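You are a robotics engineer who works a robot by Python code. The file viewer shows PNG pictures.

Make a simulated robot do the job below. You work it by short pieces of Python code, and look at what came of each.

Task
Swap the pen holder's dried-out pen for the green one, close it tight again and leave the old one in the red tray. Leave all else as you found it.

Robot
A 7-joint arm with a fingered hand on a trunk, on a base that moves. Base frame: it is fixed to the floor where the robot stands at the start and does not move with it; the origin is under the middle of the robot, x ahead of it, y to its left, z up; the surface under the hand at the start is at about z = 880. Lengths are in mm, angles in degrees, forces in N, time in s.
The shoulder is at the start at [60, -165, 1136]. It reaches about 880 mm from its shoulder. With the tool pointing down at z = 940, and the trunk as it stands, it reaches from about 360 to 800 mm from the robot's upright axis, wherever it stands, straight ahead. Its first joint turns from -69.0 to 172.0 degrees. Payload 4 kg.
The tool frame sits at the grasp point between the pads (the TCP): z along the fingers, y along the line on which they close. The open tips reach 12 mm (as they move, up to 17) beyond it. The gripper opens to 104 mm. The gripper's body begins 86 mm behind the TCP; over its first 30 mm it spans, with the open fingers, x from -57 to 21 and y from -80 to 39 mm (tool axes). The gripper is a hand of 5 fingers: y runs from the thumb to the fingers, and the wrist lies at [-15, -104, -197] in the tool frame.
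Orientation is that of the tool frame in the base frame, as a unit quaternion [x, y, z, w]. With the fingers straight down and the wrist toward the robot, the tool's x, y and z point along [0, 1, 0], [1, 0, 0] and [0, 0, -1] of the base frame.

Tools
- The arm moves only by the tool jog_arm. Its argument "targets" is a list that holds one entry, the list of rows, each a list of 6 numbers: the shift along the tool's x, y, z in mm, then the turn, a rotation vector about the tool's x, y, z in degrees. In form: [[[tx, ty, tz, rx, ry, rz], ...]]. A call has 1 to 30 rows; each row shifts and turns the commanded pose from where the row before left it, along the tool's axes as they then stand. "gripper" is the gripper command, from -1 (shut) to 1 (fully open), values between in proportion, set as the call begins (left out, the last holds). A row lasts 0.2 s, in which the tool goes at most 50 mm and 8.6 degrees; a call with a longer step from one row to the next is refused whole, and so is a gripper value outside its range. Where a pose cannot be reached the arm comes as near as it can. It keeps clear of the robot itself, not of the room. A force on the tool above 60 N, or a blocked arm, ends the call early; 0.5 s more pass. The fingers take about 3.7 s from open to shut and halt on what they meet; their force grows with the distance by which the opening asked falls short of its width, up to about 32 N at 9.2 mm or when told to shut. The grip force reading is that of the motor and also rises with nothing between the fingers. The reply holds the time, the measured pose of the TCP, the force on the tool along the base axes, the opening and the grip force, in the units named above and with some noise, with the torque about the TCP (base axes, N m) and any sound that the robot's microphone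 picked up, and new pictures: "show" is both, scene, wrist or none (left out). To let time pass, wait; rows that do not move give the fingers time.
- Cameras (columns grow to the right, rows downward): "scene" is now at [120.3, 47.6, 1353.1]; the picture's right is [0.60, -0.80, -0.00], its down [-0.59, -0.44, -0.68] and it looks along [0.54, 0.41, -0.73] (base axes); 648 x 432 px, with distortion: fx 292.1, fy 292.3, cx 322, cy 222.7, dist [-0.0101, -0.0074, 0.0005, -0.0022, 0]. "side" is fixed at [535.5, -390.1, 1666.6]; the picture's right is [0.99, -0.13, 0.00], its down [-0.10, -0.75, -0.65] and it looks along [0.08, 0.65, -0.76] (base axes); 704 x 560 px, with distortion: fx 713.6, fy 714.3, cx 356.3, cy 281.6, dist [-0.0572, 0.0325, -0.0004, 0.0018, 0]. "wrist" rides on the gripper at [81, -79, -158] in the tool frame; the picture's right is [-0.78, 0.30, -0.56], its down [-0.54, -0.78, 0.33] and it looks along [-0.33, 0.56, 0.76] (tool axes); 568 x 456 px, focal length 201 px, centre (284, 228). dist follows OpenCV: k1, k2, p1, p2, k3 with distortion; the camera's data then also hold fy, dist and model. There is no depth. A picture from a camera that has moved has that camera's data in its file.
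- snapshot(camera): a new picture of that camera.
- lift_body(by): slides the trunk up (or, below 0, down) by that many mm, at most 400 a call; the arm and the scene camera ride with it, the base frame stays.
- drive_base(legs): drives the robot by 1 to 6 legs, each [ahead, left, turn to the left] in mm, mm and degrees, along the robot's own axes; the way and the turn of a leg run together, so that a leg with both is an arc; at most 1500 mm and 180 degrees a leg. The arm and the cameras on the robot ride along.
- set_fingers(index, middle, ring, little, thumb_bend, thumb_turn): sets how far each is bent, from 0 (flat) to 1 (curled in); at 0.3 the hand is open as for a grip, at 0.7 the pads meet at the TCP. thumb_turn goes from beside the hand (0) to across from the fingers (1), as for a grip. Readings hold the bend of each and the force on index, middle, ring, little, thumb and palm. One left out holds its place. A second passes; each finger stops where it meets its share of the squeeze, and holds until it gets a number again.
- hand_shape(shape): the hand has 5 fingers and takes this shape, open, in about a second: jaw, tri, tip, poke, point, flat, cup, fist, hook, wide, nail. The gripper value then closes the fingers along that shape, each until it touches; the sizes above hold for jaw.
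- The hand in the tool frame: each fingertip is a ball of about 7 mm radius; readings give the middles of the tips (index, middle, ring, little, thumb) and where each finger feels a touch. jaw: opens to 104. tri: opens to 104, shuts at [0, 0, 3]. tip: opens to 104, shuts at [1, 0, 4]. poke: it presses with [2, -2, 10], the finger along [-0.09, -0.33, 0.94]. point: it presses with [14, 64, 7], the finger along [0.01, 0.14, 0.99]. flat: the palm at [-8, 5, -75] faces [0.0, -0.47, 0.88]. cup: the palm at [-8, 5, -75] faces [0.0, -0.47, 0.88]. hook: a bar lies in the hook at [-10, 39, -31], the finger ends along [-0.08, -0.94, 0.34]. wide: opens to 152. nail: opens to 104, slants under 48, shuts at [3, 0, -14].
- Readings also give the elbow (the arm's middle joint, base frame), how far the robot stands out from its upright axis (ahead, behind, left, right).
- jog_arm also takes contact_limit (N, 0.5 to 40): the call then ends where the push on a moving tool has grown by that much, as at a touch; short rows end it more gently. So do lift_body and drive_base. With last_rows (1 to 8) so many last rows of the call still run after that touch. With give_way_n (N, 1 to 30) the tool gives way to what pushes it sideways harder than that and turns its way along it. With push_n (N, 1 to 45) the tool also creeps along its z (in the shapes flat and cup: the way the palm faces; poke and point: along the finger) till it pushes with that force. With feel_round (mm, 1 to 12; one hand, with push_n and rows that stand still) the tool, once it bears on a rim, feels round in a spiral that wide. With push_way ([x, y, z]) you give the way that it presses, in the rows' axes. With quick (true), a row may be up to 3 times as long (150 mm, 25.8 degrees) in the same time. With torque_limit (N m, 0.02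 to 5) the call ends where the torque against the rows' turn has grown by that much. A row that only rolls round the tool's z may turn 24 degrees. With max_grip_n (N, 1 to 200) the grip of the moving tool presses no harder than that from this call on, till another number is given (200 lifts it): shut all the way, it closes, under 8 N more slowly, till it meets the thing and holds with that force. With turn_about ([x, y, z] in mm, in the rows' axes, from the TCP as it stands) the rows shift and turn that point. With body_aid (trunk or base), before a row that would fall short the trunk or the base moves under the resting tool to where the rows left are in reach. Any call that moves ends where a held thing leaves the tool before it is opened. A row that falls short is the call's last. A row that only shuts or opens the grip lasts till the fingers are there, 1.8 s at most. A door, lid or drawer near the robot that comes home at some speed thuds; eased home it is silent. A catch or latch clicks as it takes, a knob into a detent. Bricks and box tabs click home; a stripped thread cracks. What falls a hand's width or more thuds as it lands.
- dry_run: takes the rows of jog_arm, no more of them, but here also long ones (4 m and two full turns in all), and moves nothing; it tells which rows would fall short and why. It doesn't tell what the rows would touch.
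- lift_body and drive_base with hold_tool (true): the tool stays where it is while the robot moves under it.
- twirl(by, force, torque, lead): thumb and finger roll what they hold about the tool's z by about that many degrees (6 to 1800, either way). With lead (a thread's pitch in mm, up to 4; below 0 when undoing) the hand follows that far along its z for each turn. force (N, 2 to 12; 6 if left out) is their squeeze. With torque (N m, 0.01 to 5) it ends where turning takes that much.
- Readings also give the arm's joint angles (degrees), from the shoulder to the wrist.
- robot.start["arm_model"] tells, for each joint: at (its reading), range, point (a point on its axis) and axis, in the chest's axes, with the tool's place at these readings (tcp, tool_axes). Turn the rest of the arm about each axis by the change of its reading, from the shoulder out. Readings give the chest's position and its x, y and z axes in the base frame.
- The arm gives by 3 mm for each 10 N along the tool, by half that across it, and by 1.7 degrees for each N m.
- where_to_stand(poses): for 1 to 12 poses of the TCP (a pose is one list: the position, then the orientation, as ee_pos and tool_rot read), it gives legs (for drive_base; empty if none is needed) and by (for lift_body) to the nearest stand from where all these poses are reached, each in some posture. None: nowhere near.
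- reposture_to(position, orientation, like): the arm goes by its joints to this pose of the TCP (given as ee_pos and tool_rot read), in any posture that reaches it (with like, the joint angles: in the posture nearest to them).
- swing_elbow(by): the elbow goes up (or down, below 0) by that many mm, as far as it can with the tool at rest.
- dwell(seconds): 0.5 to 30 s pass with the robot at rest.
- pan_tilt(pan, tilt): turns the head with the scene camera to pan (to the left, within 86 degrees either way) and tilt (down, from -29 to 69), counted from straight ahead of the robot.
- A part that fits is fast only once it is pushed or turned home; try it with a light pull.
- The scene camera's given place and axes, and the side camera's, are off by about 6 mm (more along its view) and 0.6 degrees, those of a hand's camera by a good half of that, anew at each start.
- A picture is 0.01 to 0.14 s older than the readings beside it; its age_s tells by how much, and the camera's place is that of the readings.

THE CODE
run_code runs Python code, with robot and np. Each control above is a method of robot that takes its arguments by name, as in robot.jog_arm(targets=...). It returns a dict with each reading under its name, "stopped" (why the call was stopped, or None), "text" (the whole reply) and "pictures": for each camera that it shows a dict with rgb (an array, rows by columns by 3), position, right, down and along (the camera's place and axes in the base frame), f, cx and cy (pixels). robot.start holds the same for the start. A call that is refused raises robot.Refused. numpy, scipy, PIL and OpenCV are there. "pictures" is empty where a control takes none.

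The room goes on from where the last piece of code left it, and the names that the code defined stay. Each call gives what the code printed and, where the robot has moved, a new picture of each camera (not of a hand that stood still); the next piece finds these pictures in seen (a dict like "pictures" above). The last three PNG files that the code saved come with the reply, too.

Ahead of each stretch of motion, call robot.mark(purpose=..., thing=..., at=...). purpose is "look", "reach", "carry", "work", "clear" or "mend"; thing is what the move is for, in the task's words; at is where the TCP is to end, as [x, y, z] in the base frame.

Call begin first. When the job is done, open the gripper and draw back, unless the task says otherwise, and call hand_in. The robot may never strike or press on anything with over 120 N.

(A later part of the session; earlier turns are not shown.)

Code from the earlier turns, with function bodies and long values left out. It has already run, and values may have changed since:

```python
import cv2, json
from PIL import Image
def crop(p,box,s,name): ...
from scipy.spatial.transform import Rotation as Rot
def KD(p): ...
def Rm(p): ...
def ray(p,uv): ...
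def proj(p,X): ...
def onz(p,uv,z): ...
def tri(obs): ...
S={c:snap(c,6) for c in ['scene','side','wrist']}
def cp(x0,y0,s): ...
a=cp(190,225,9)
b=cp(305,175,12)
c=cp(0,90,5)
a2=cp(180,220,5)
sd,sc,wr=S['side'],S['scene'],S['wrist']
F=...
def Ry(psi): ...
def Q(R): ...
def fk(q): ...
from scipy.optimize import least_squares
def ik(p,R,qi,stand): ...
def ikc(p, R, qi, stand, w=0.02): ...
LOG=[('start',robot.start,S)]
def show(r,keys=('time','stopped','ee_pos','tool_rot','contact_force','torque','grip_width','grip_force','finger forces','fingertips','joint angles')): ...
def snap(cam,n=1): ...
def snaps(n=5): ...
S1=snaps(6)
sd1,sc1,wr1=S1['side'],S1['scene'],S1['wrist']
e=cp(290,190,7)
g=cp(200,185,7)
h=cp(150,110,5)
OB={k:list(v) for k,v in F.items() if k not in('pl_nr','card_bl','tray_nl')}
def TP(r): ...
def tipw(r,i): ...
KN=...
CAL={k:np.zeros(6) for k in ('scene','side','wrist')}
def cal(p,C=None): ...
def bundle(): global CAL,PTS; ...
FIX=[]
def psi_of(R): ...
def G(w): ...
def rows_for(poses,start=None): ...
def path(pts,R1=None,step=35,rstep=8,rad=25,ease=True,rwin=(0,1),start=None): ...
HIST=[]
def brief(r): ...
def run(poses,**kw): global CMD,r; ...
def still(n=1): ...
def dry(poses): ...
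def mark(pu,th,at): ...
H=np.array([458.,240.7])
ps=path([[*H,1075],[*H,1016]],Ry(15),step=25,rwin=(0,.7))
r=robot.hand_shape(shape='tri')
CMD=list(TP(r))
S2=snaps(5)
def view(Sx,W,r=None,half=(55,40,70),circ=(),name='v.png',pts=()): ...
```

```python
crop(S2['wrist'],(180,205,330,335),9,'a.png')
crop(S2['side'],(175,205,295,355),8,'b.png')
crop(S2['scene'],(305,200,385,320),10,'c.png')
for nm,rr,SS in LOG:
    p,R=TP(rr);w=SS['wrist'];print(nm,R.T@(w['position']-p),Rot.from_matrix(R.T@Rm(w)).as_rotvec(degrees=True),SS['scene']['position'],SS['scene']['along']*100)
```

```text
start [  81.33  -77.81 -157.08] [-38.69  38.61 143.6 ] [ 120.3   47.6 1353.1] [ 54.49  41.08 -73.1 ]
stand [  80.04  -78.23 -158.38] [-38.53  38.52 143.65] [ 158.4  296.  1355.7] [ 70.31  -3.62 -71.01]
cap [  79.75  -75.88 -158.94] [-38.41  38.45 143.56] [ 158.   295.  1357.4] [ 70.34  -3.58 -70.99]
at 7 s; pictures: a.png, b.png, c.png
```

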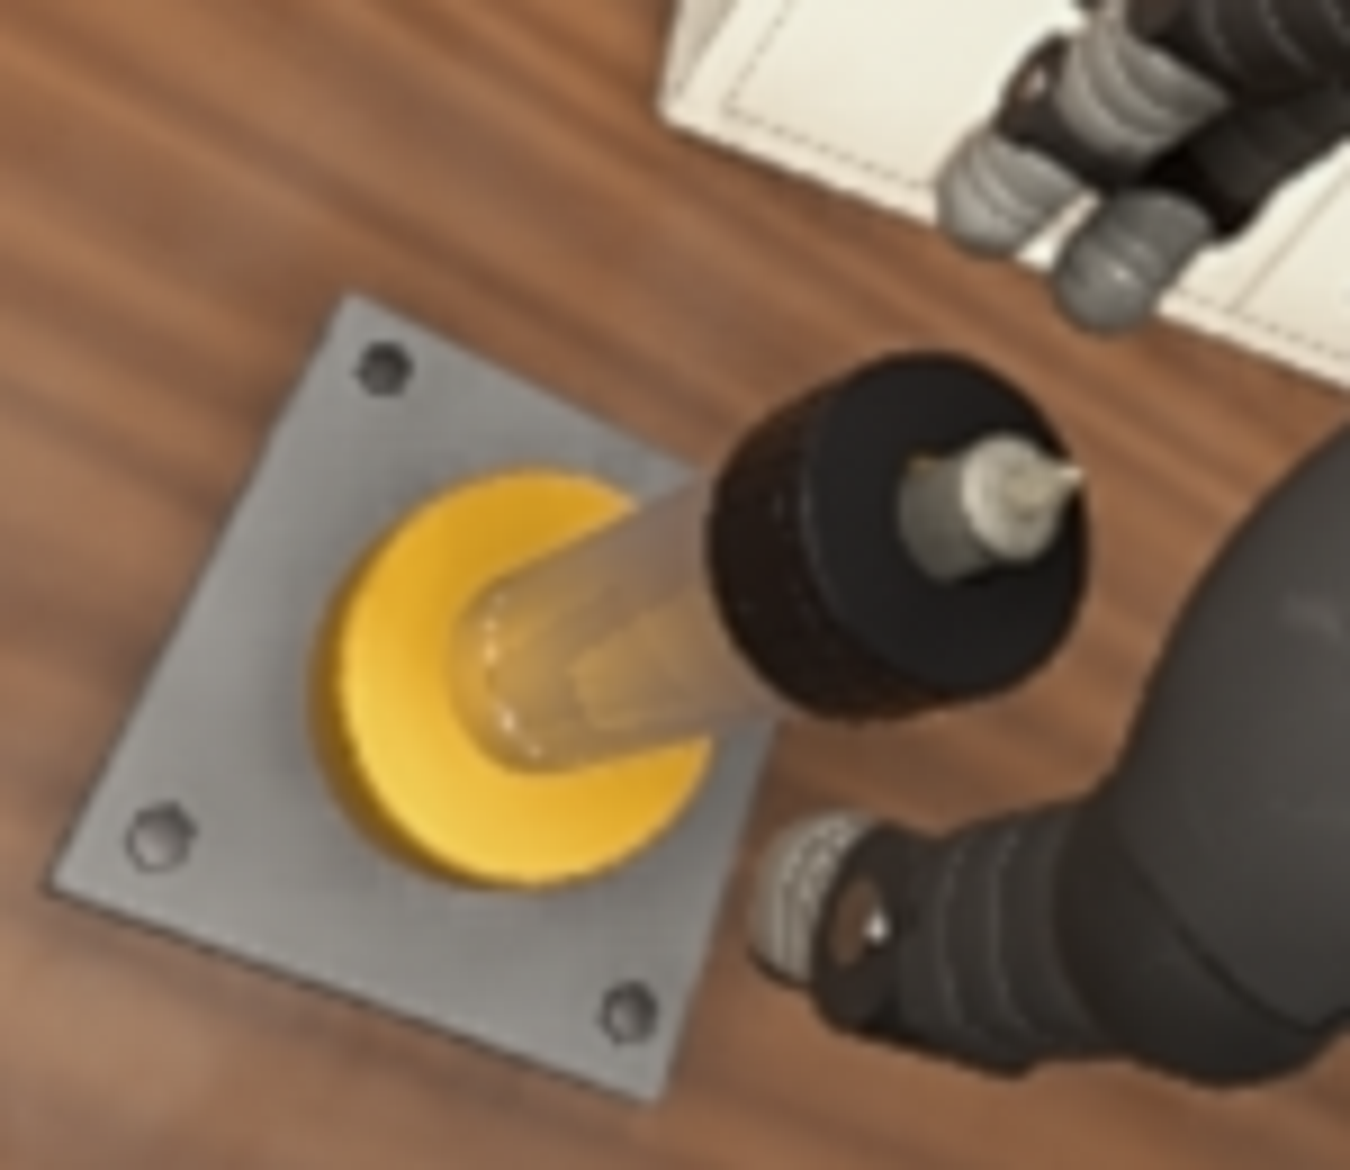

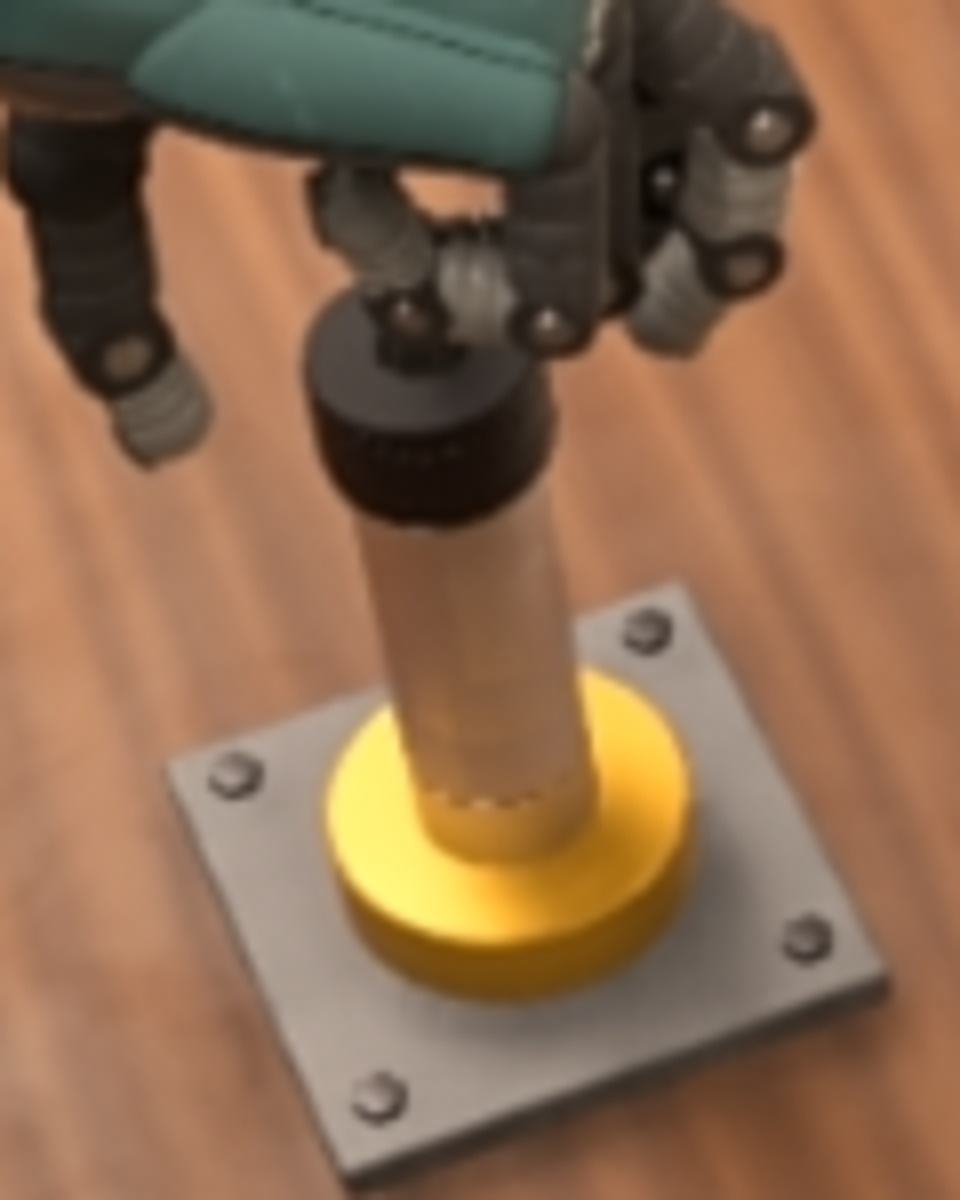

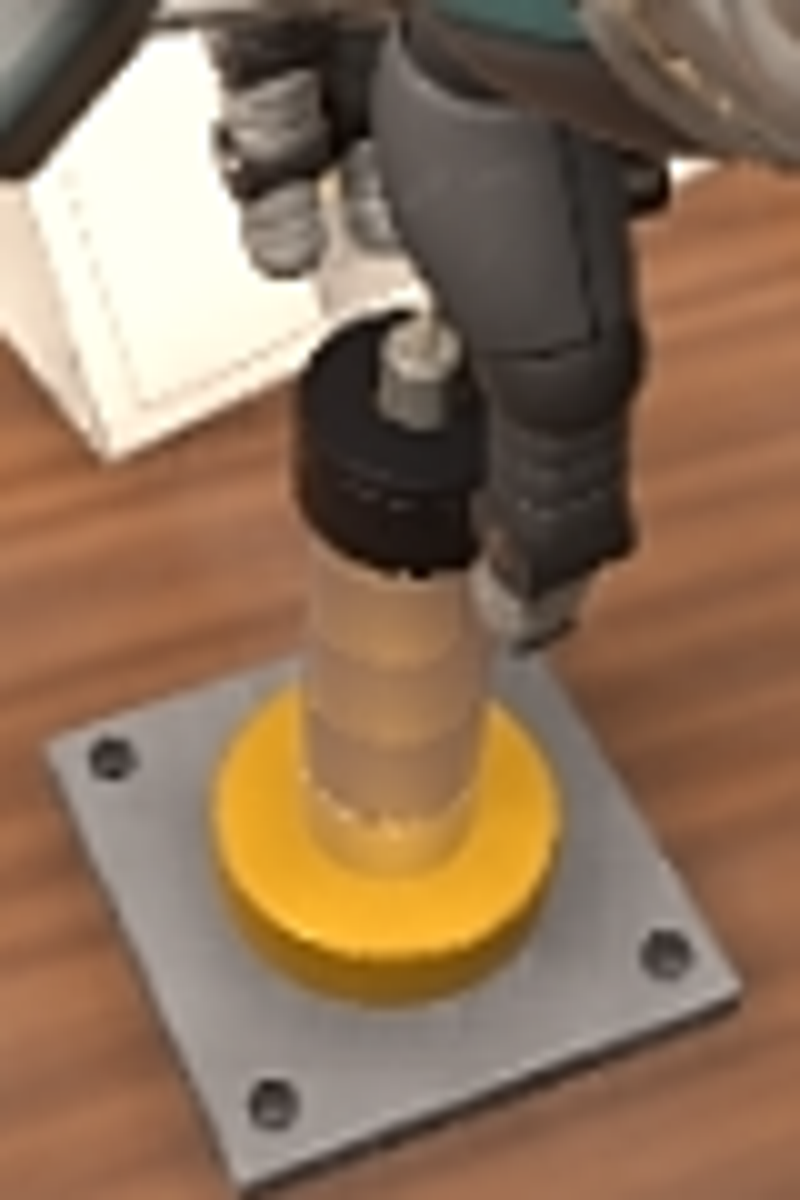

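```python
CT=np.array([81,-78.7,-158.]);CR=Rot.from_rotvec([-38.6,38.55,143.6],degrees=True).as_matrix()
def tcp_from(w):
    R=Rm(w)@CR.T;return np.array(w['position'])-R@CT,R
def settled(r,w):
    q=dict(r);p,R=tcp_from(w);q['ee_pos']=p;q['tool_rot']=Q(R);return q
for nm,rr,SS in LOG:
    p,R=tcp_from(SS['wrist']);print(nm,p,rr['ee_pos'],psi_of(R),np.degrees(R[:2,2]))
r1=settled(LOG[1][1],wr1);r2=settled(LOG[2][1],S2['wrist'])
sd2,sc2,wr2=S2['side'],S2['scene'],S2['wrist']
w_=cp(180,205,9);s_=cp(175,205,8);c_=cp(305,200,10)
OB['oldtip']+=[(wr2,w_(1086,471))]
OB['oldneck']+=[(wr2,w_(1012,497)),(sc2,c_(420,348))]
OB['captop']+=[(wr2,w_(945,524))]
OB['bolt_fl']+=[(wr2,w_(384,368)),(sc2,c_(111,759))]
OB['bolt_nl']+=[(wr2,w_(161,836)),(sc2,c_(273,1102))]
OB['bolt_nr']+=[(wr2,w_(629,1013)),(sc2,c_(667,952))]
OB['pl_nl']+=[(wr2,w_(49,884))];OB['pl_fl']+=[(wr2,w_(349,288))];OB['pl_nr']+=[(wr2,w_(657,1104))]
OB['card_bl']+=[(wr2,w_(658,120))]
OB['blk_nl']=[o for o in OB['blk_nl'] if o[0] is not sc]
KN=[(sc1,e(139,268),tipw(r1,4),1.0),(sd1,h(107,292),tipw(r1,4),1.0),
(wr2,w_(997,194),tipw(r2,0),.6),(wr2,w_(1110,275),tipw(r2,1),.6),(wr2,w_(822,905),tipw(r2,4),1.2),
(sd2,s_(164,416),tipw(r2,4),.7),(sd2,s_(672,313),tipw(r2,1),.7),
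(sc2,c_(285,238),tipw(r2,0),.5),(sc2,c_(378,212),tipw(r2,1),.8),(sc2,c_(527,600),tipw(r2,4),.8)]
bundle()
H=PTS['captop'][:2].copy()
view(S2,[*H,1015],r2,circ=[(PTS['captop'],18.6),(PTS['captop']-[0,0,22],18.6),(PTS['oldneck'],6)])
```

```text
start [ 441.5   -32.43 1110.62] [440.5, -32.6, 1111.4] 0.042080408698993974 [-0.02  0.04]
stand [ 461.91  302.39 1111.05] [461.5, 303.2, 1110.8] 4.843315576092381 [-0.13  0.13]
cap [ 458.09  240.14 1025.58] [455.3, 240.3, 1024.9] 15.134170982118732 [0.03 0.07]
yel wrist [ 1.13 -0.49]
table_nl side [-0.85  0.04]
table_nl scene [ 0.43 -0.88]
kn scene [-0.52 -1.74]
kn side [ 0.66 -0.02]
kn wrist [-0.69  1.11]
kn wrist [0.15 0.35]
kn wrist [ 1.65 -1.15]
kn side [ 0.62 -0.21]
kn side [0.15 0.32]
kn scene [-0.    0.31]
kn scene [ 0.91 -0.24]
kn scene [-0.08 -1.37]
{'scene': array([ 0.11, -3.76,  0.3 ,  0.07,  0.07,  0.35]), 'side': array([ 1.99, -1.07, -3.39,  0.19,  0.23, -0.03]), 'wrist': array([-6.29,  2.98,  1.46,  0.19,  0.04,  0.05])}
oldtip [ 458.85  240.39 1043.47]
oldneck [ 458.77  240.53 1031.62]
captop [ 458.34  240.59 1020.23]
bolt_fl [482.66 289.81 892.85]
bolt_nl [409.33 265.02 892.91]
bolt_fr [507.38 216.03 892.84]
bolt_nr [434.18 191.3  892.86]
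pl_fr [520.62 209.31 890.27]
yel [457.87 240.66 907.51]
gtip [ 542.15   86.74 1000.25]
gneck [541.79  86.94 990.67]
gsh [541.58  86.95 957.69]
hole [558.81  35.8  908.85]
blk_nl [515.59 102.02 908.45]
blk_fr [584.83  20.42 909.86]
blk_nr [547.11   7.02 909.66]
blk_nr_b [547.34   7.71 884.14]
card_br [768.71 -78.34 885.56]
card_tl [ 693.85  360.1  1144.61]
card_tr [ 898.77   -4.64 1144.57]
table_nl [143.14 653.01 883.01]
table_fl [709.6  843.17 883.4 ]
pl_nr [428.03 177.66 889.31]
pl_nl [396.3  271.3  889.07]
pl_fl [488.83 303.03 891.04]
card_bl [562.84 286.69 885.01]
scene cp(292,187,5.4545)
wrist cp(242,224,7.5000)
side cp(158,182,4.2857)
at 7 s; pictures: v.png
```

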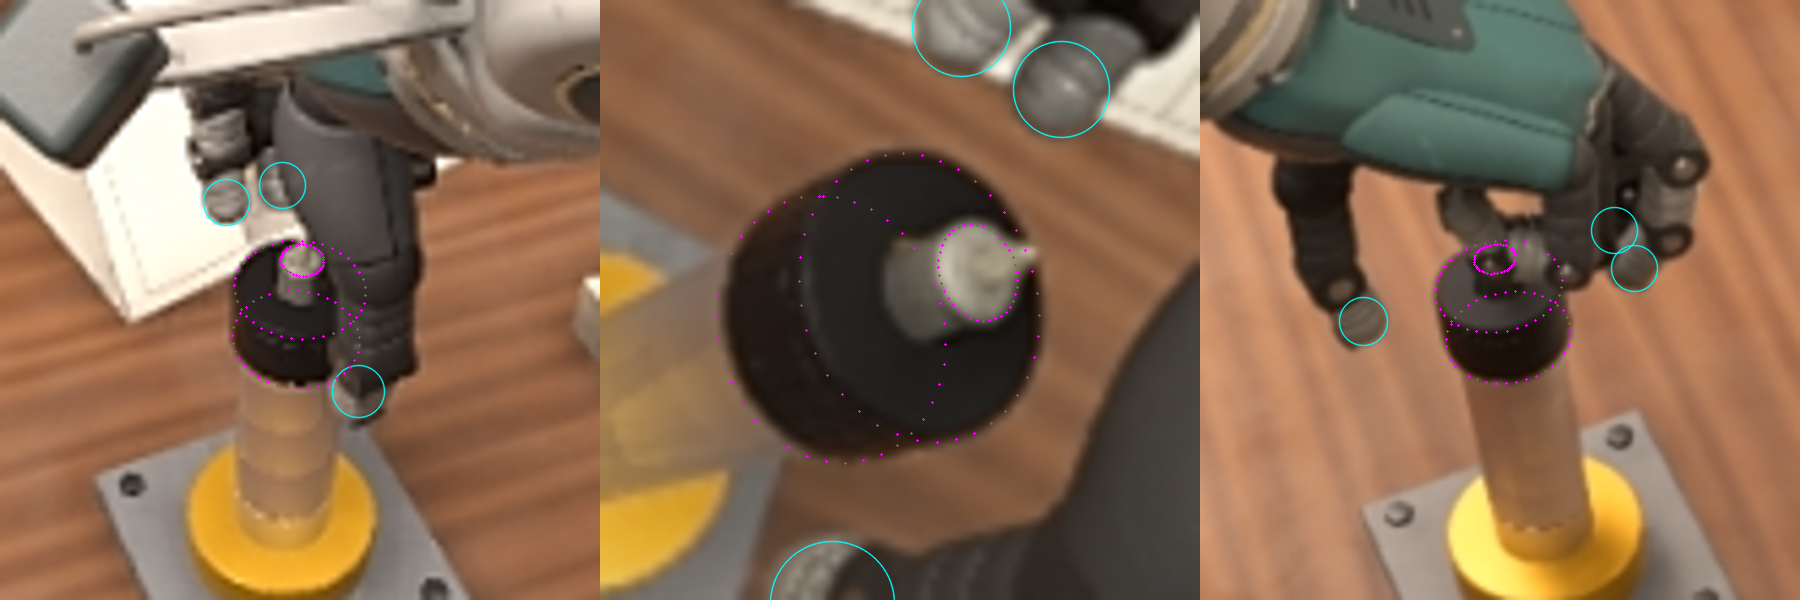

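```python
def look(n=4):
    global SS,rs
    SS=snaps(n)
    for k in SS:SS[k]['cam']=k
    rs=settled(r,SS['wrist']);p,R=TP(rs);LOG.append(('',rs,SS))
    print('settled',p,'d',p-CMD[0],'psi %.2f'%psi_of(R),'tilt',np.degrees(R[:2,2]));return SS
CMD=[TP(r2)[0],Ry(15)]
mark('reach',"pen holder's cap",[*H,1013])
run(path([[*H,1013]],step=6),gripper=G(46))
run(still(1),gripper=-1,max_grip_n=25)
print(r['text'])
look();view(SS,[*H,1015],rs,circ=[(PTS['captop'],18.3),(PTS['oldneck'],6)])
```

```text
t 8.5 stop None | p [ 456.2  240.8 1012.9] d [-2.14  0.21 -0.1 ] psi 15.0/15.0 tilt [0.16 0.02] F [-1.5  0.7 -1. ] T [-0.01 -0.01 -0.01] w 44.9 0.0 ff [0.  0.1 0.  0.1 0.1 0.1]
   > joints allow a turn about the tool's z of: [130.0, -230.0]
t 10.0 stop None | p [ 455.9  240.4 1013. ] d [-2.44 -0.19  0.  ] psi 15.0/15.0 tilt [0.16 0.02] F [-0.2 -1.1 -0.1] T [ 0.02  0.04 -0.02] w 28.7 25.0 ff [10.8 12.1  0.   0.  22.4  0.1]
   > mean force: [-0.05, -0.4, -0.03]
   > touch: [[7.0, 18.9, 3.7], [-6.5, 20.4, 2.3], -, -, [0.3, -17.3, 3.3]]
   > joints allow a turn about the tool's z of: [130.0, -230.0]
time: 10.0
ee_pos: [455.9, 240.4, 1013.0]
tool_rot: [0.609, 0.793, 0.001, 0.001]
contact_force: [-0.2, -1.1, -0.1]
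mean force: [-0.05, -0.4, -0.03]
torque: [0.02, 0.04, -0.02]
grip_width: 28.7
grip_force: 25.0
shape: tri
bend: [0.59, 0.58, 0.99, 1.0, 0.59, 1.0]
finger forces: [10.8, 12.1, 0.0, 0.0, 22.4, 0.1]
fingertips: [[8.8, 22.5, 4.2], [-9.3, 23.1, 2.4], [-25.2, -7.2, -61.3], [-35.9, -7.9, -66.9], [-0.5, -21.3, 3.1]]
touch: [[7.0, 18.9, 3.7], [-6.5, 20.4, 2.3], -, -, [0.3, -17.3, 3.3]]
joint angles: [85.9, 54.3, -68.7, 136.9, 66.2, -91.5, 68.5]
elbow: [328.2, -108.7, 1129.8]
joints allow a turn about the tool's z of: [130.0, -230.0]
trunk travel left (down, up): [-631.0, 279.0]
robot x, y, heading: [22.1, 299.9, 4.8]
stands out: [493.0, 240.0, 240.0, 505.0]
chest position: [22.1, 294.7, 1137.6]
chest axes: [[0.9963, 0.0859, -0.002], [-0.0859, 0.9963, 0.0028], [0.0022, -0.0026, 1.0]]
head pan, tilt: [-8.0, 45.1]
settled [ 456.81  240.76 1013.9 ] d [-1.53  0.18  0.9 ] psi 14.98 tilt [0.02 0.14]
scene cp(292,187,5.4545)
wrist cp(250,221,7.5000)
side cp(158,182,4.2857)
at 10 s; pictures: scene, wrist, side, v.png
```

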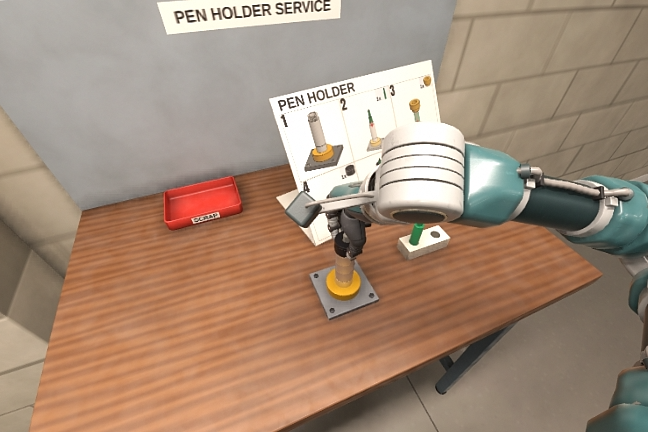

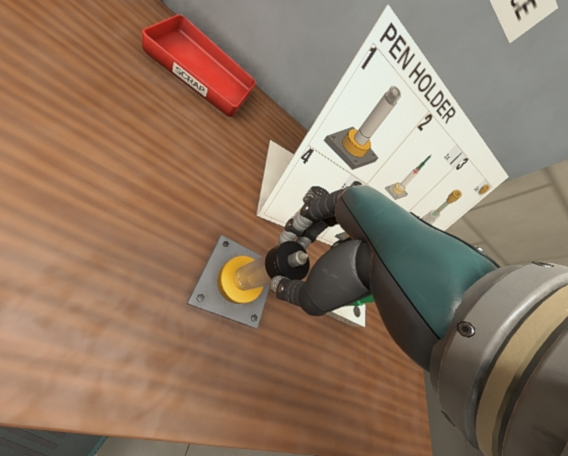

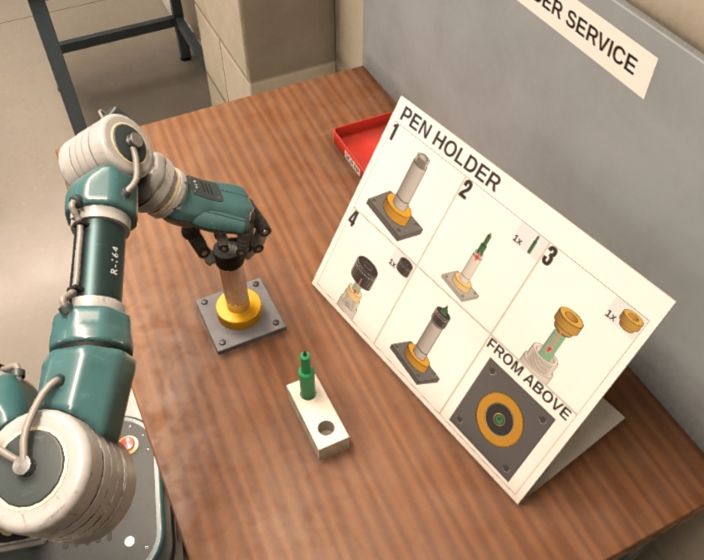

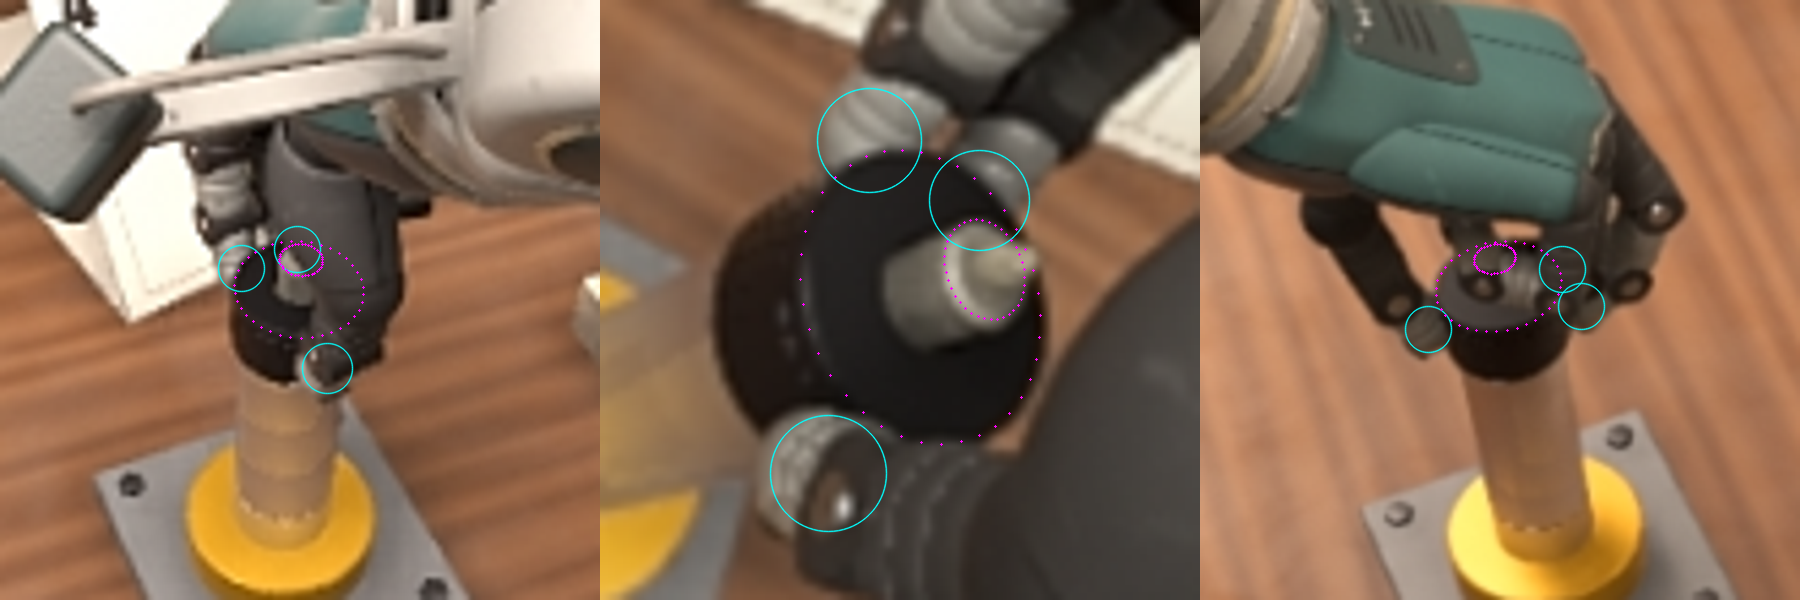

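```python
def circ3(r):
    T=np.array(r['fingertips'])[[0,1,4]];A=2*(T[1:,:2]-T[0,:2]);b_=(T[1:,:2]**2).sum(1)-(T[0,:2]**2).sum()
    c0=np.linalg.solve(A,b_);return np.r_[c0,T[:,2].mean()],np.linalg.norm(T[0,:2]-c0)
CMD=[np.array([456.0,240.55,1013.0]),Ry(15)]
cc,rad=circ3(r);H=(CMD[0]+CMD[1]@cc)[:2];print(cc,rad,H)
def turn(deg,n,pitch=0.,axis=None):
    axis=H if axis is None else axis
    p0,Ra=CMD;A=np.r_[axis,p0[2]];o=[]
    for i in range(1,n+1):
        d=deg*i/n;Rz=Rot.from_euler('z',d,degrees=True).as_matrix()
        o.append((A+Rz@(p0-A)+[0,0,pitch*d/360],Rz@Ra))
    return o
mark('work',"pen holder's cap",CMD[0])
pk=0
for i in range(6):
    run(turn(4,1,2.));tz=abs(r['torque'][2]);print(r['fingertips'])
    if r['stopped'] or tz>1.2 or (pk>0.1 and tz<0.6*pk): break
    pk=max(pk,tz)
```

```text
[-0.95  1.68  3.23] 22.987285229025634 [457.87 240.07]
t 10.7 stop None | p [ 456.3  241.3 1012.9] d [ 0.33  0.88 -0.12] psi 18.8/19.0 tilt [-0.09  0.07] F [ 0.2  0.6 -0.3] T [-0.01  0.05  0.03] w 28.6 24.9 ff [10.8 11.3  0.   0.  22.4  0. ]
   > touch: [[6.2, 18.7, 4.2], [-6.5, 19.5, 3.9], -, -, [0.8, -16.7, 2.5]]
   > joints allow a turn about the tool's z of: [140.0, -230.0]
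[[8.8, 22.5, 4.2], [-10.3, 22.4, 2.9], [-24.9, -6.0, -65.1], [-36.7, -5.7, -70.1], [0.7, -21.0, 3.4]]
t 11.4 stop None | p [ 456.3  241.3 1012.9] d [ 0.35  1.02 -0.14] psi 23.2/23.0 tilt [-0.03  0.16] F [-1.6 -0.8  0. ] T [ 0.01  0.05 -0.07] w 27.8 24.7 ff [10.3 11.3  0.   0.1 22.8  0.1]
   > touch: [[6.1, 18.8, 4.0], [-7.2, 18.7, 3.4], -, -, [1.0, -17.7, 2.5]]
   > joints allow a turn about the tool's z of: [140.0, -220.0]
[[8.8, 22.5, 4.2], [-10.2, 22.4, 3.4], [-24.7, -3.6, -66.6], [-37.2, -4.4, -70.2], [0.7, -21.0, 3.4]]
t 12.1 stop None | p [ 456.2  241.3 1013. ] d [ 0.26  1.15 -0.07] psi 26.8/27.0 tilt [0.22 0.14] F [-1.7  1.1  0.2] T [-0.04  0.04 -0.06] w 27.7 24.9 ff [10.2 11.5  0.   0.  23.   0. ]
   > touch: [[6.1, 18.7, 3.7], [-7.6, 19.2, 3.6], -, -, [0.9, -16.7, 2.5]]
   > joints allow a turn about the tool's z of: [140.0, -220.0]
[[8.8, 22.5, 4.2], [-9.9, 23.0, 5.0], [-24.7, -3.6, -66.6], [-37.2, -4.4, -70.2], [0.7, -21.0, 3.4]]
t 12.6 stop None | p [ 455.9  241.6 1013. ] d [-0.04  1.58 -0.09] psi 31.1/31.0 tilt [0.06 0.1 ] F [-2.1  0.3 -0.5] T [-0.01  0.02 -0.03] w 27.5 25.0 ff [ 9.9 12.2  0.1  0.  23.5  0. ]
   > touch: [[6.4, 19.0, 3.9], [-6.9, 19.5, 4.0], -, -, [-0.1, -16.9, 3.2]]
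   > joints allow a turn about the tool's z of: [120.0, -220.0]
[[8.8, 22.5, 4.2], [-9.9, 23.0, 5.0], [-24.7, -3.6, -66.6], [-37.2, -4.4, -70.2], [0.2, -20.1, 3.0]]
t 13.1 stop None | p [ 457.1  241.8 1013.3] d [1.15 1.92 0.19] psi 35.2/35.0 tilt [0.05 0.1 ] F [-0.6  2.3  0.9] T [ 0.03  0.   -0.02] w 27.2 24.9 ff [10.7 12.4  0.   0.  22.9  0.1]
   > touch: [[6.3, 20.5, 4.1], [-7.9, 18.9, 4.2], -, -, [-0.3, -16.5, 2.7]]
   > joints allow a turn about the tool's z of: [150.0, -210.0]
[[8.8, 22.5, 4.2], [-9.9, 23.0, 5.0], [-24.7, -3.6, -66.6], [-37.2, -4.4, -70.2], [-0.9, -21.3, 3.5]]
t 13.5 stop None | p [ 457.1  241.7 1013.3] d [1.13 1.95 0.17] psi 38.8/39.0 tilt [-0.16  0.2 ] F [-1.4  1.9  0.7] T [-0.02  0.   -0.05] w 27.2 25.3 ff [10.4 12.4  0.1  0.  23.   0.1]
   > touch: [[5.7, 18.7, 4.5], [-8.4, 18.9, 3.6], -, -, [0.5, -17.2, 2.6]]
   > joints allow a turn about the tool's z of: [160.0, -210.0]
[[8.8, 22.5, 4.2], [-9.9, 23.0, 5.0], [-24.7, -3.6, -66.6], [-37.2, -4.4, -70.2], [-0.9, -21.3, 3.5]]
at 14 s; pictures: scene, wrist, side
```

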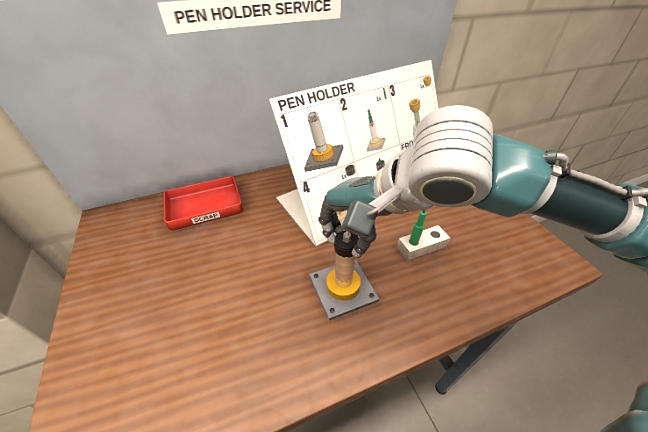

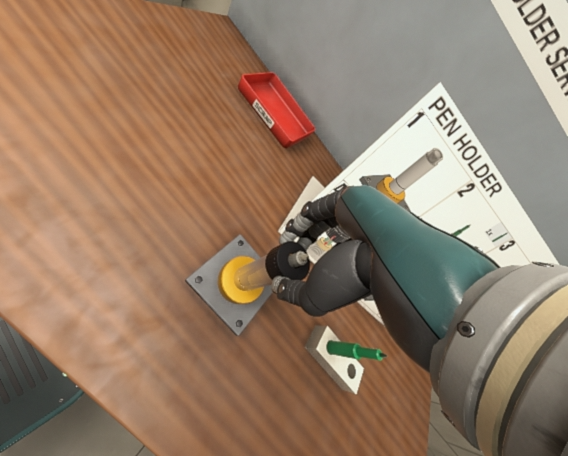

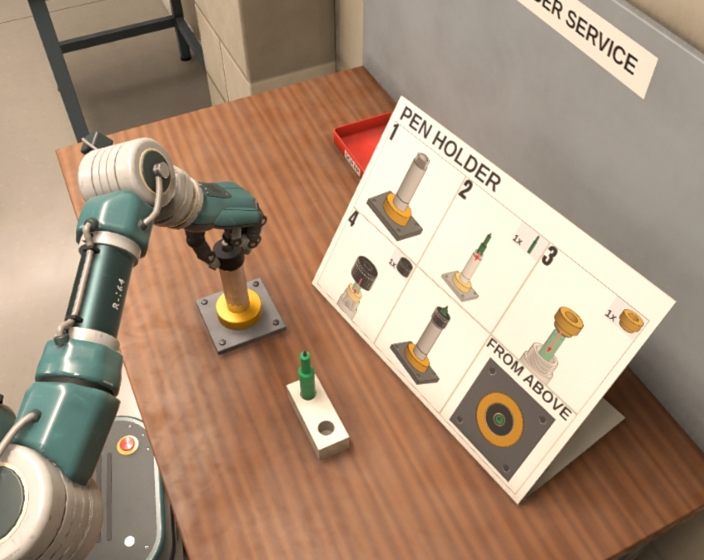

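```python
SA=SS
look();view(SS,[*H,1015],r,circ=[(PTS['captop'],18.3),(PTS['oldneck'],6)])
A=np.array(Image.fromarray(SA['wrist']['rgb']).crop((210,220,330,320)).resize((840,700),Image.BICUBIC))
B=np.array(Image.fromarray(SS['wrist']['rgb']).crop((210,220,330,320)).resize((840,700),Image.BICUBIC))
Image.fromarray((255*(np.hstack([A,B])/255.)**0.6).astype(np.uint8)).save('a.png')
crop(SS['wrist'],(295,315,395,405),10,'b.png')
S3=SS;r3=r
```

```text
settled [ 457.27  241.16 1013.79] d [1.31 1.41 0.66] psi 38.66 tilt [-0.14  0.16]
scene cp(292,187,5.4545)
wrist cp(250,223,7.5000)
side cp(158,182,4.2857)
at 14 s; pictures: v.png, a.png, b.png
```

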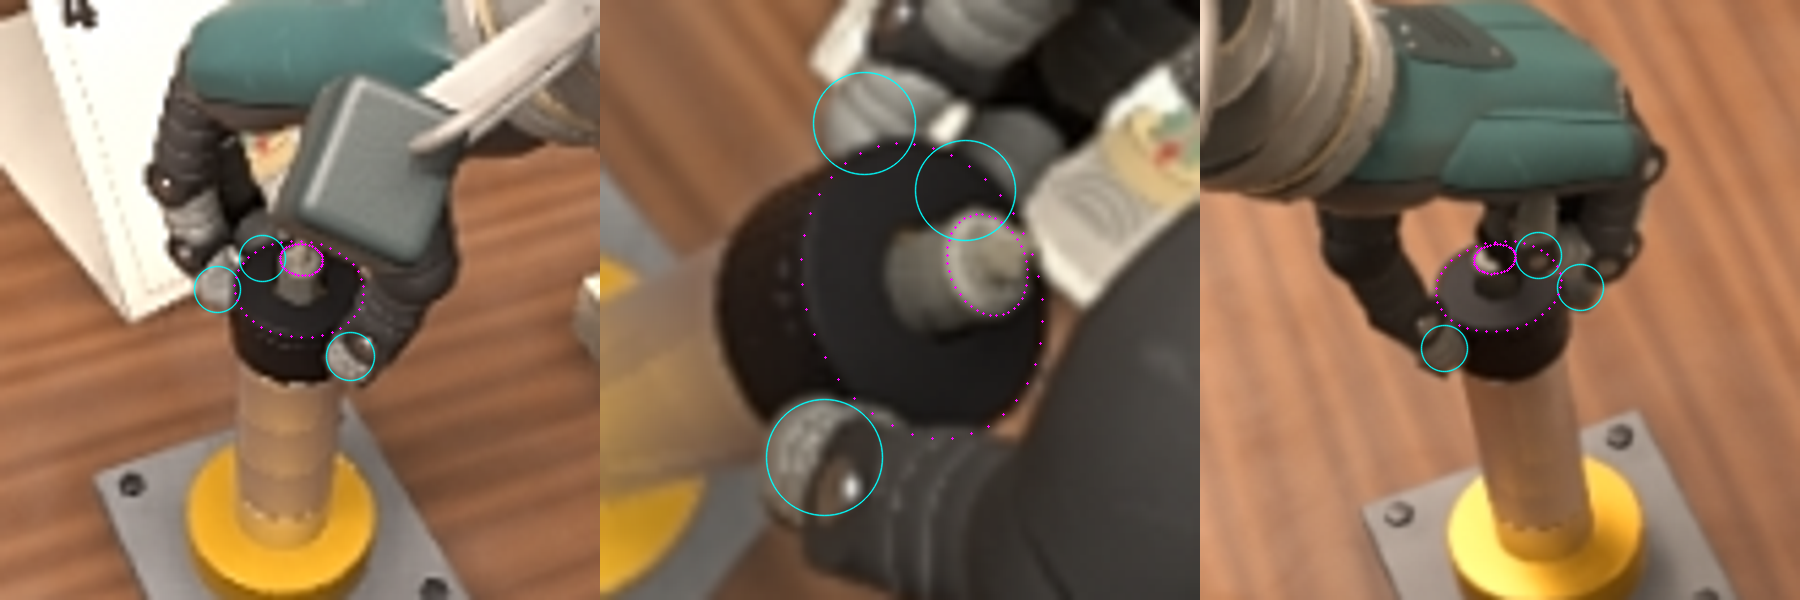

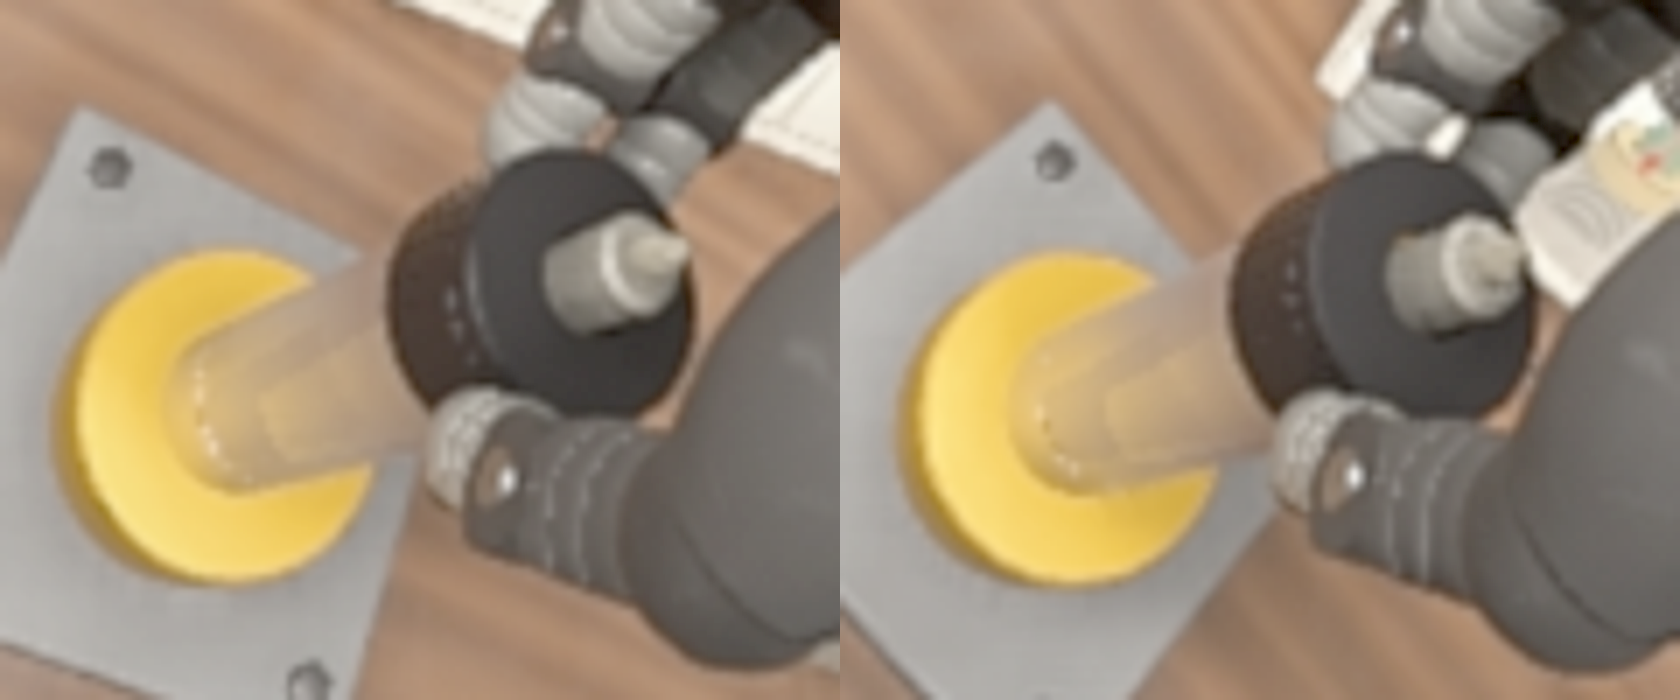

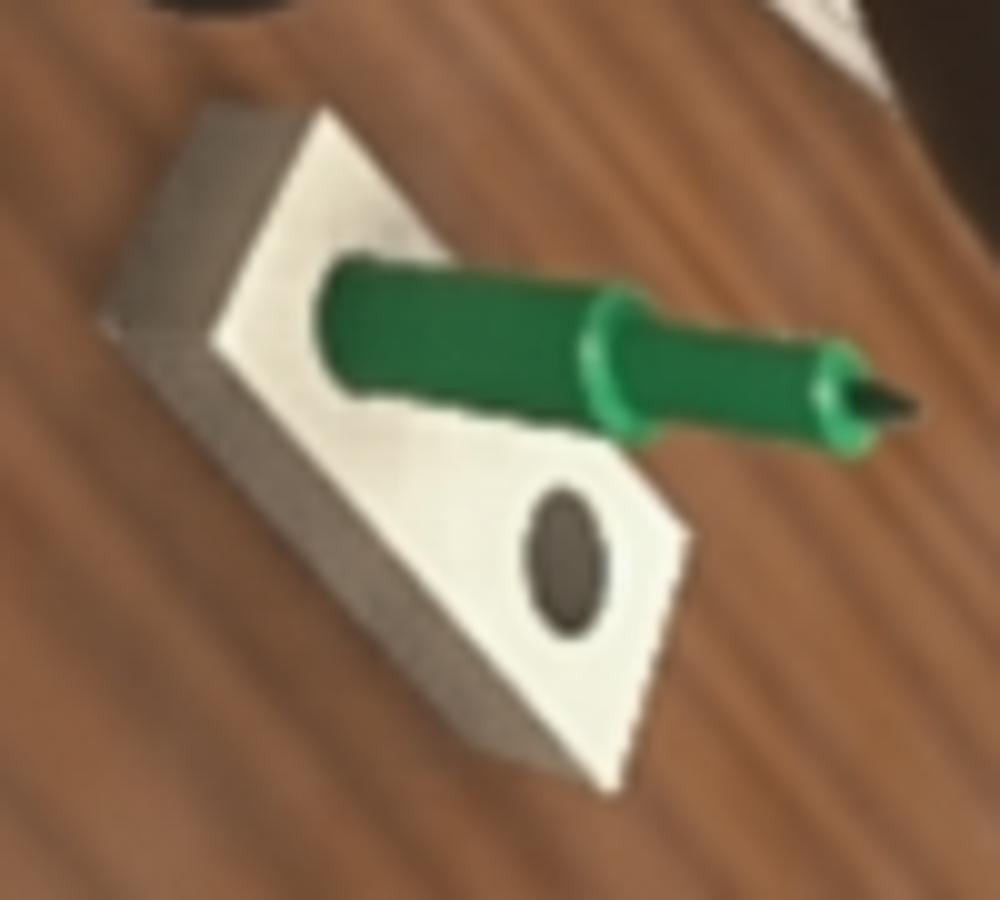

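```python
ps=turn(126,15,2.);mark('work',"pen holder's cap",ps[-1][0])
run(ps+[ps[-1]]*2);print(r['fingertips'],r['joint angles'],circ3(r))
look();view(SS,[*H,1015],r,circ=[(PTS['captop'],18.3),(PTS['oldneck'],6)])
def pair(A,B,box=(210,220,330,320),s=7,name='a.png',cam='wrist',g=.6):
    f=lambda X:np.array(Image.fromarray(X[cam]['rgb']).crop(box).resize(((box[2]-box[0])*s,(box[3]-box[1])*s),Image.BICUBIC))
    Image.fromarray((255*(np.hstack([f(A),f(B)])/255.)**g).astype(np.uint8)).save(name)
pair(SA,SS)
```

```text
t 17.0 stop None | p [ 460.2  238.6 1013.6] d [ 0.95 -0.11 -0.23] psi 164.9/165.0 tilt [-0.37  0.29] F [-1.5 -3.4  1.1] T [ 0.01  0.05 -0.04] w 27.2 25.4 ff [12.1 12.9  0.1  0.  22.6  0. ]
   > mean force: [-2.14, -3.18, 0.92]
   > touch: [[6.1, 19.4, 3.8], [-7.1, 19.5, 3.9], -, -, [1.4, -15.4, 3.4]]
   > joints allow a turn about the tool's z of: [280.0, -80.0]
[[9.4, 23.3, 4.1], [-9.9, 23.0, 5.0], [-24.7, -3.6, -66.6], [-37.2, -4.4, -70.2], [1.0, -21.6, 3.3]] [89.1, 38.1, -76.5, 93.2, 128.2, -109.4, -94.1] (array([0.08, 1.81, 4.13]), np.float64(23.425538945502634))
settled [ 460.1   238.54 1013.38] d [ 0.85 -0.18 -0.46] psi 164.97 tilt [-0.18  0.29]
scene cp(292,188,5.4545)
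wrist cp(251,220,7.5000)
side cp(158,182,4.2857)
at 17 s; pictures: scene, wrist, side, v.png, a.png
```

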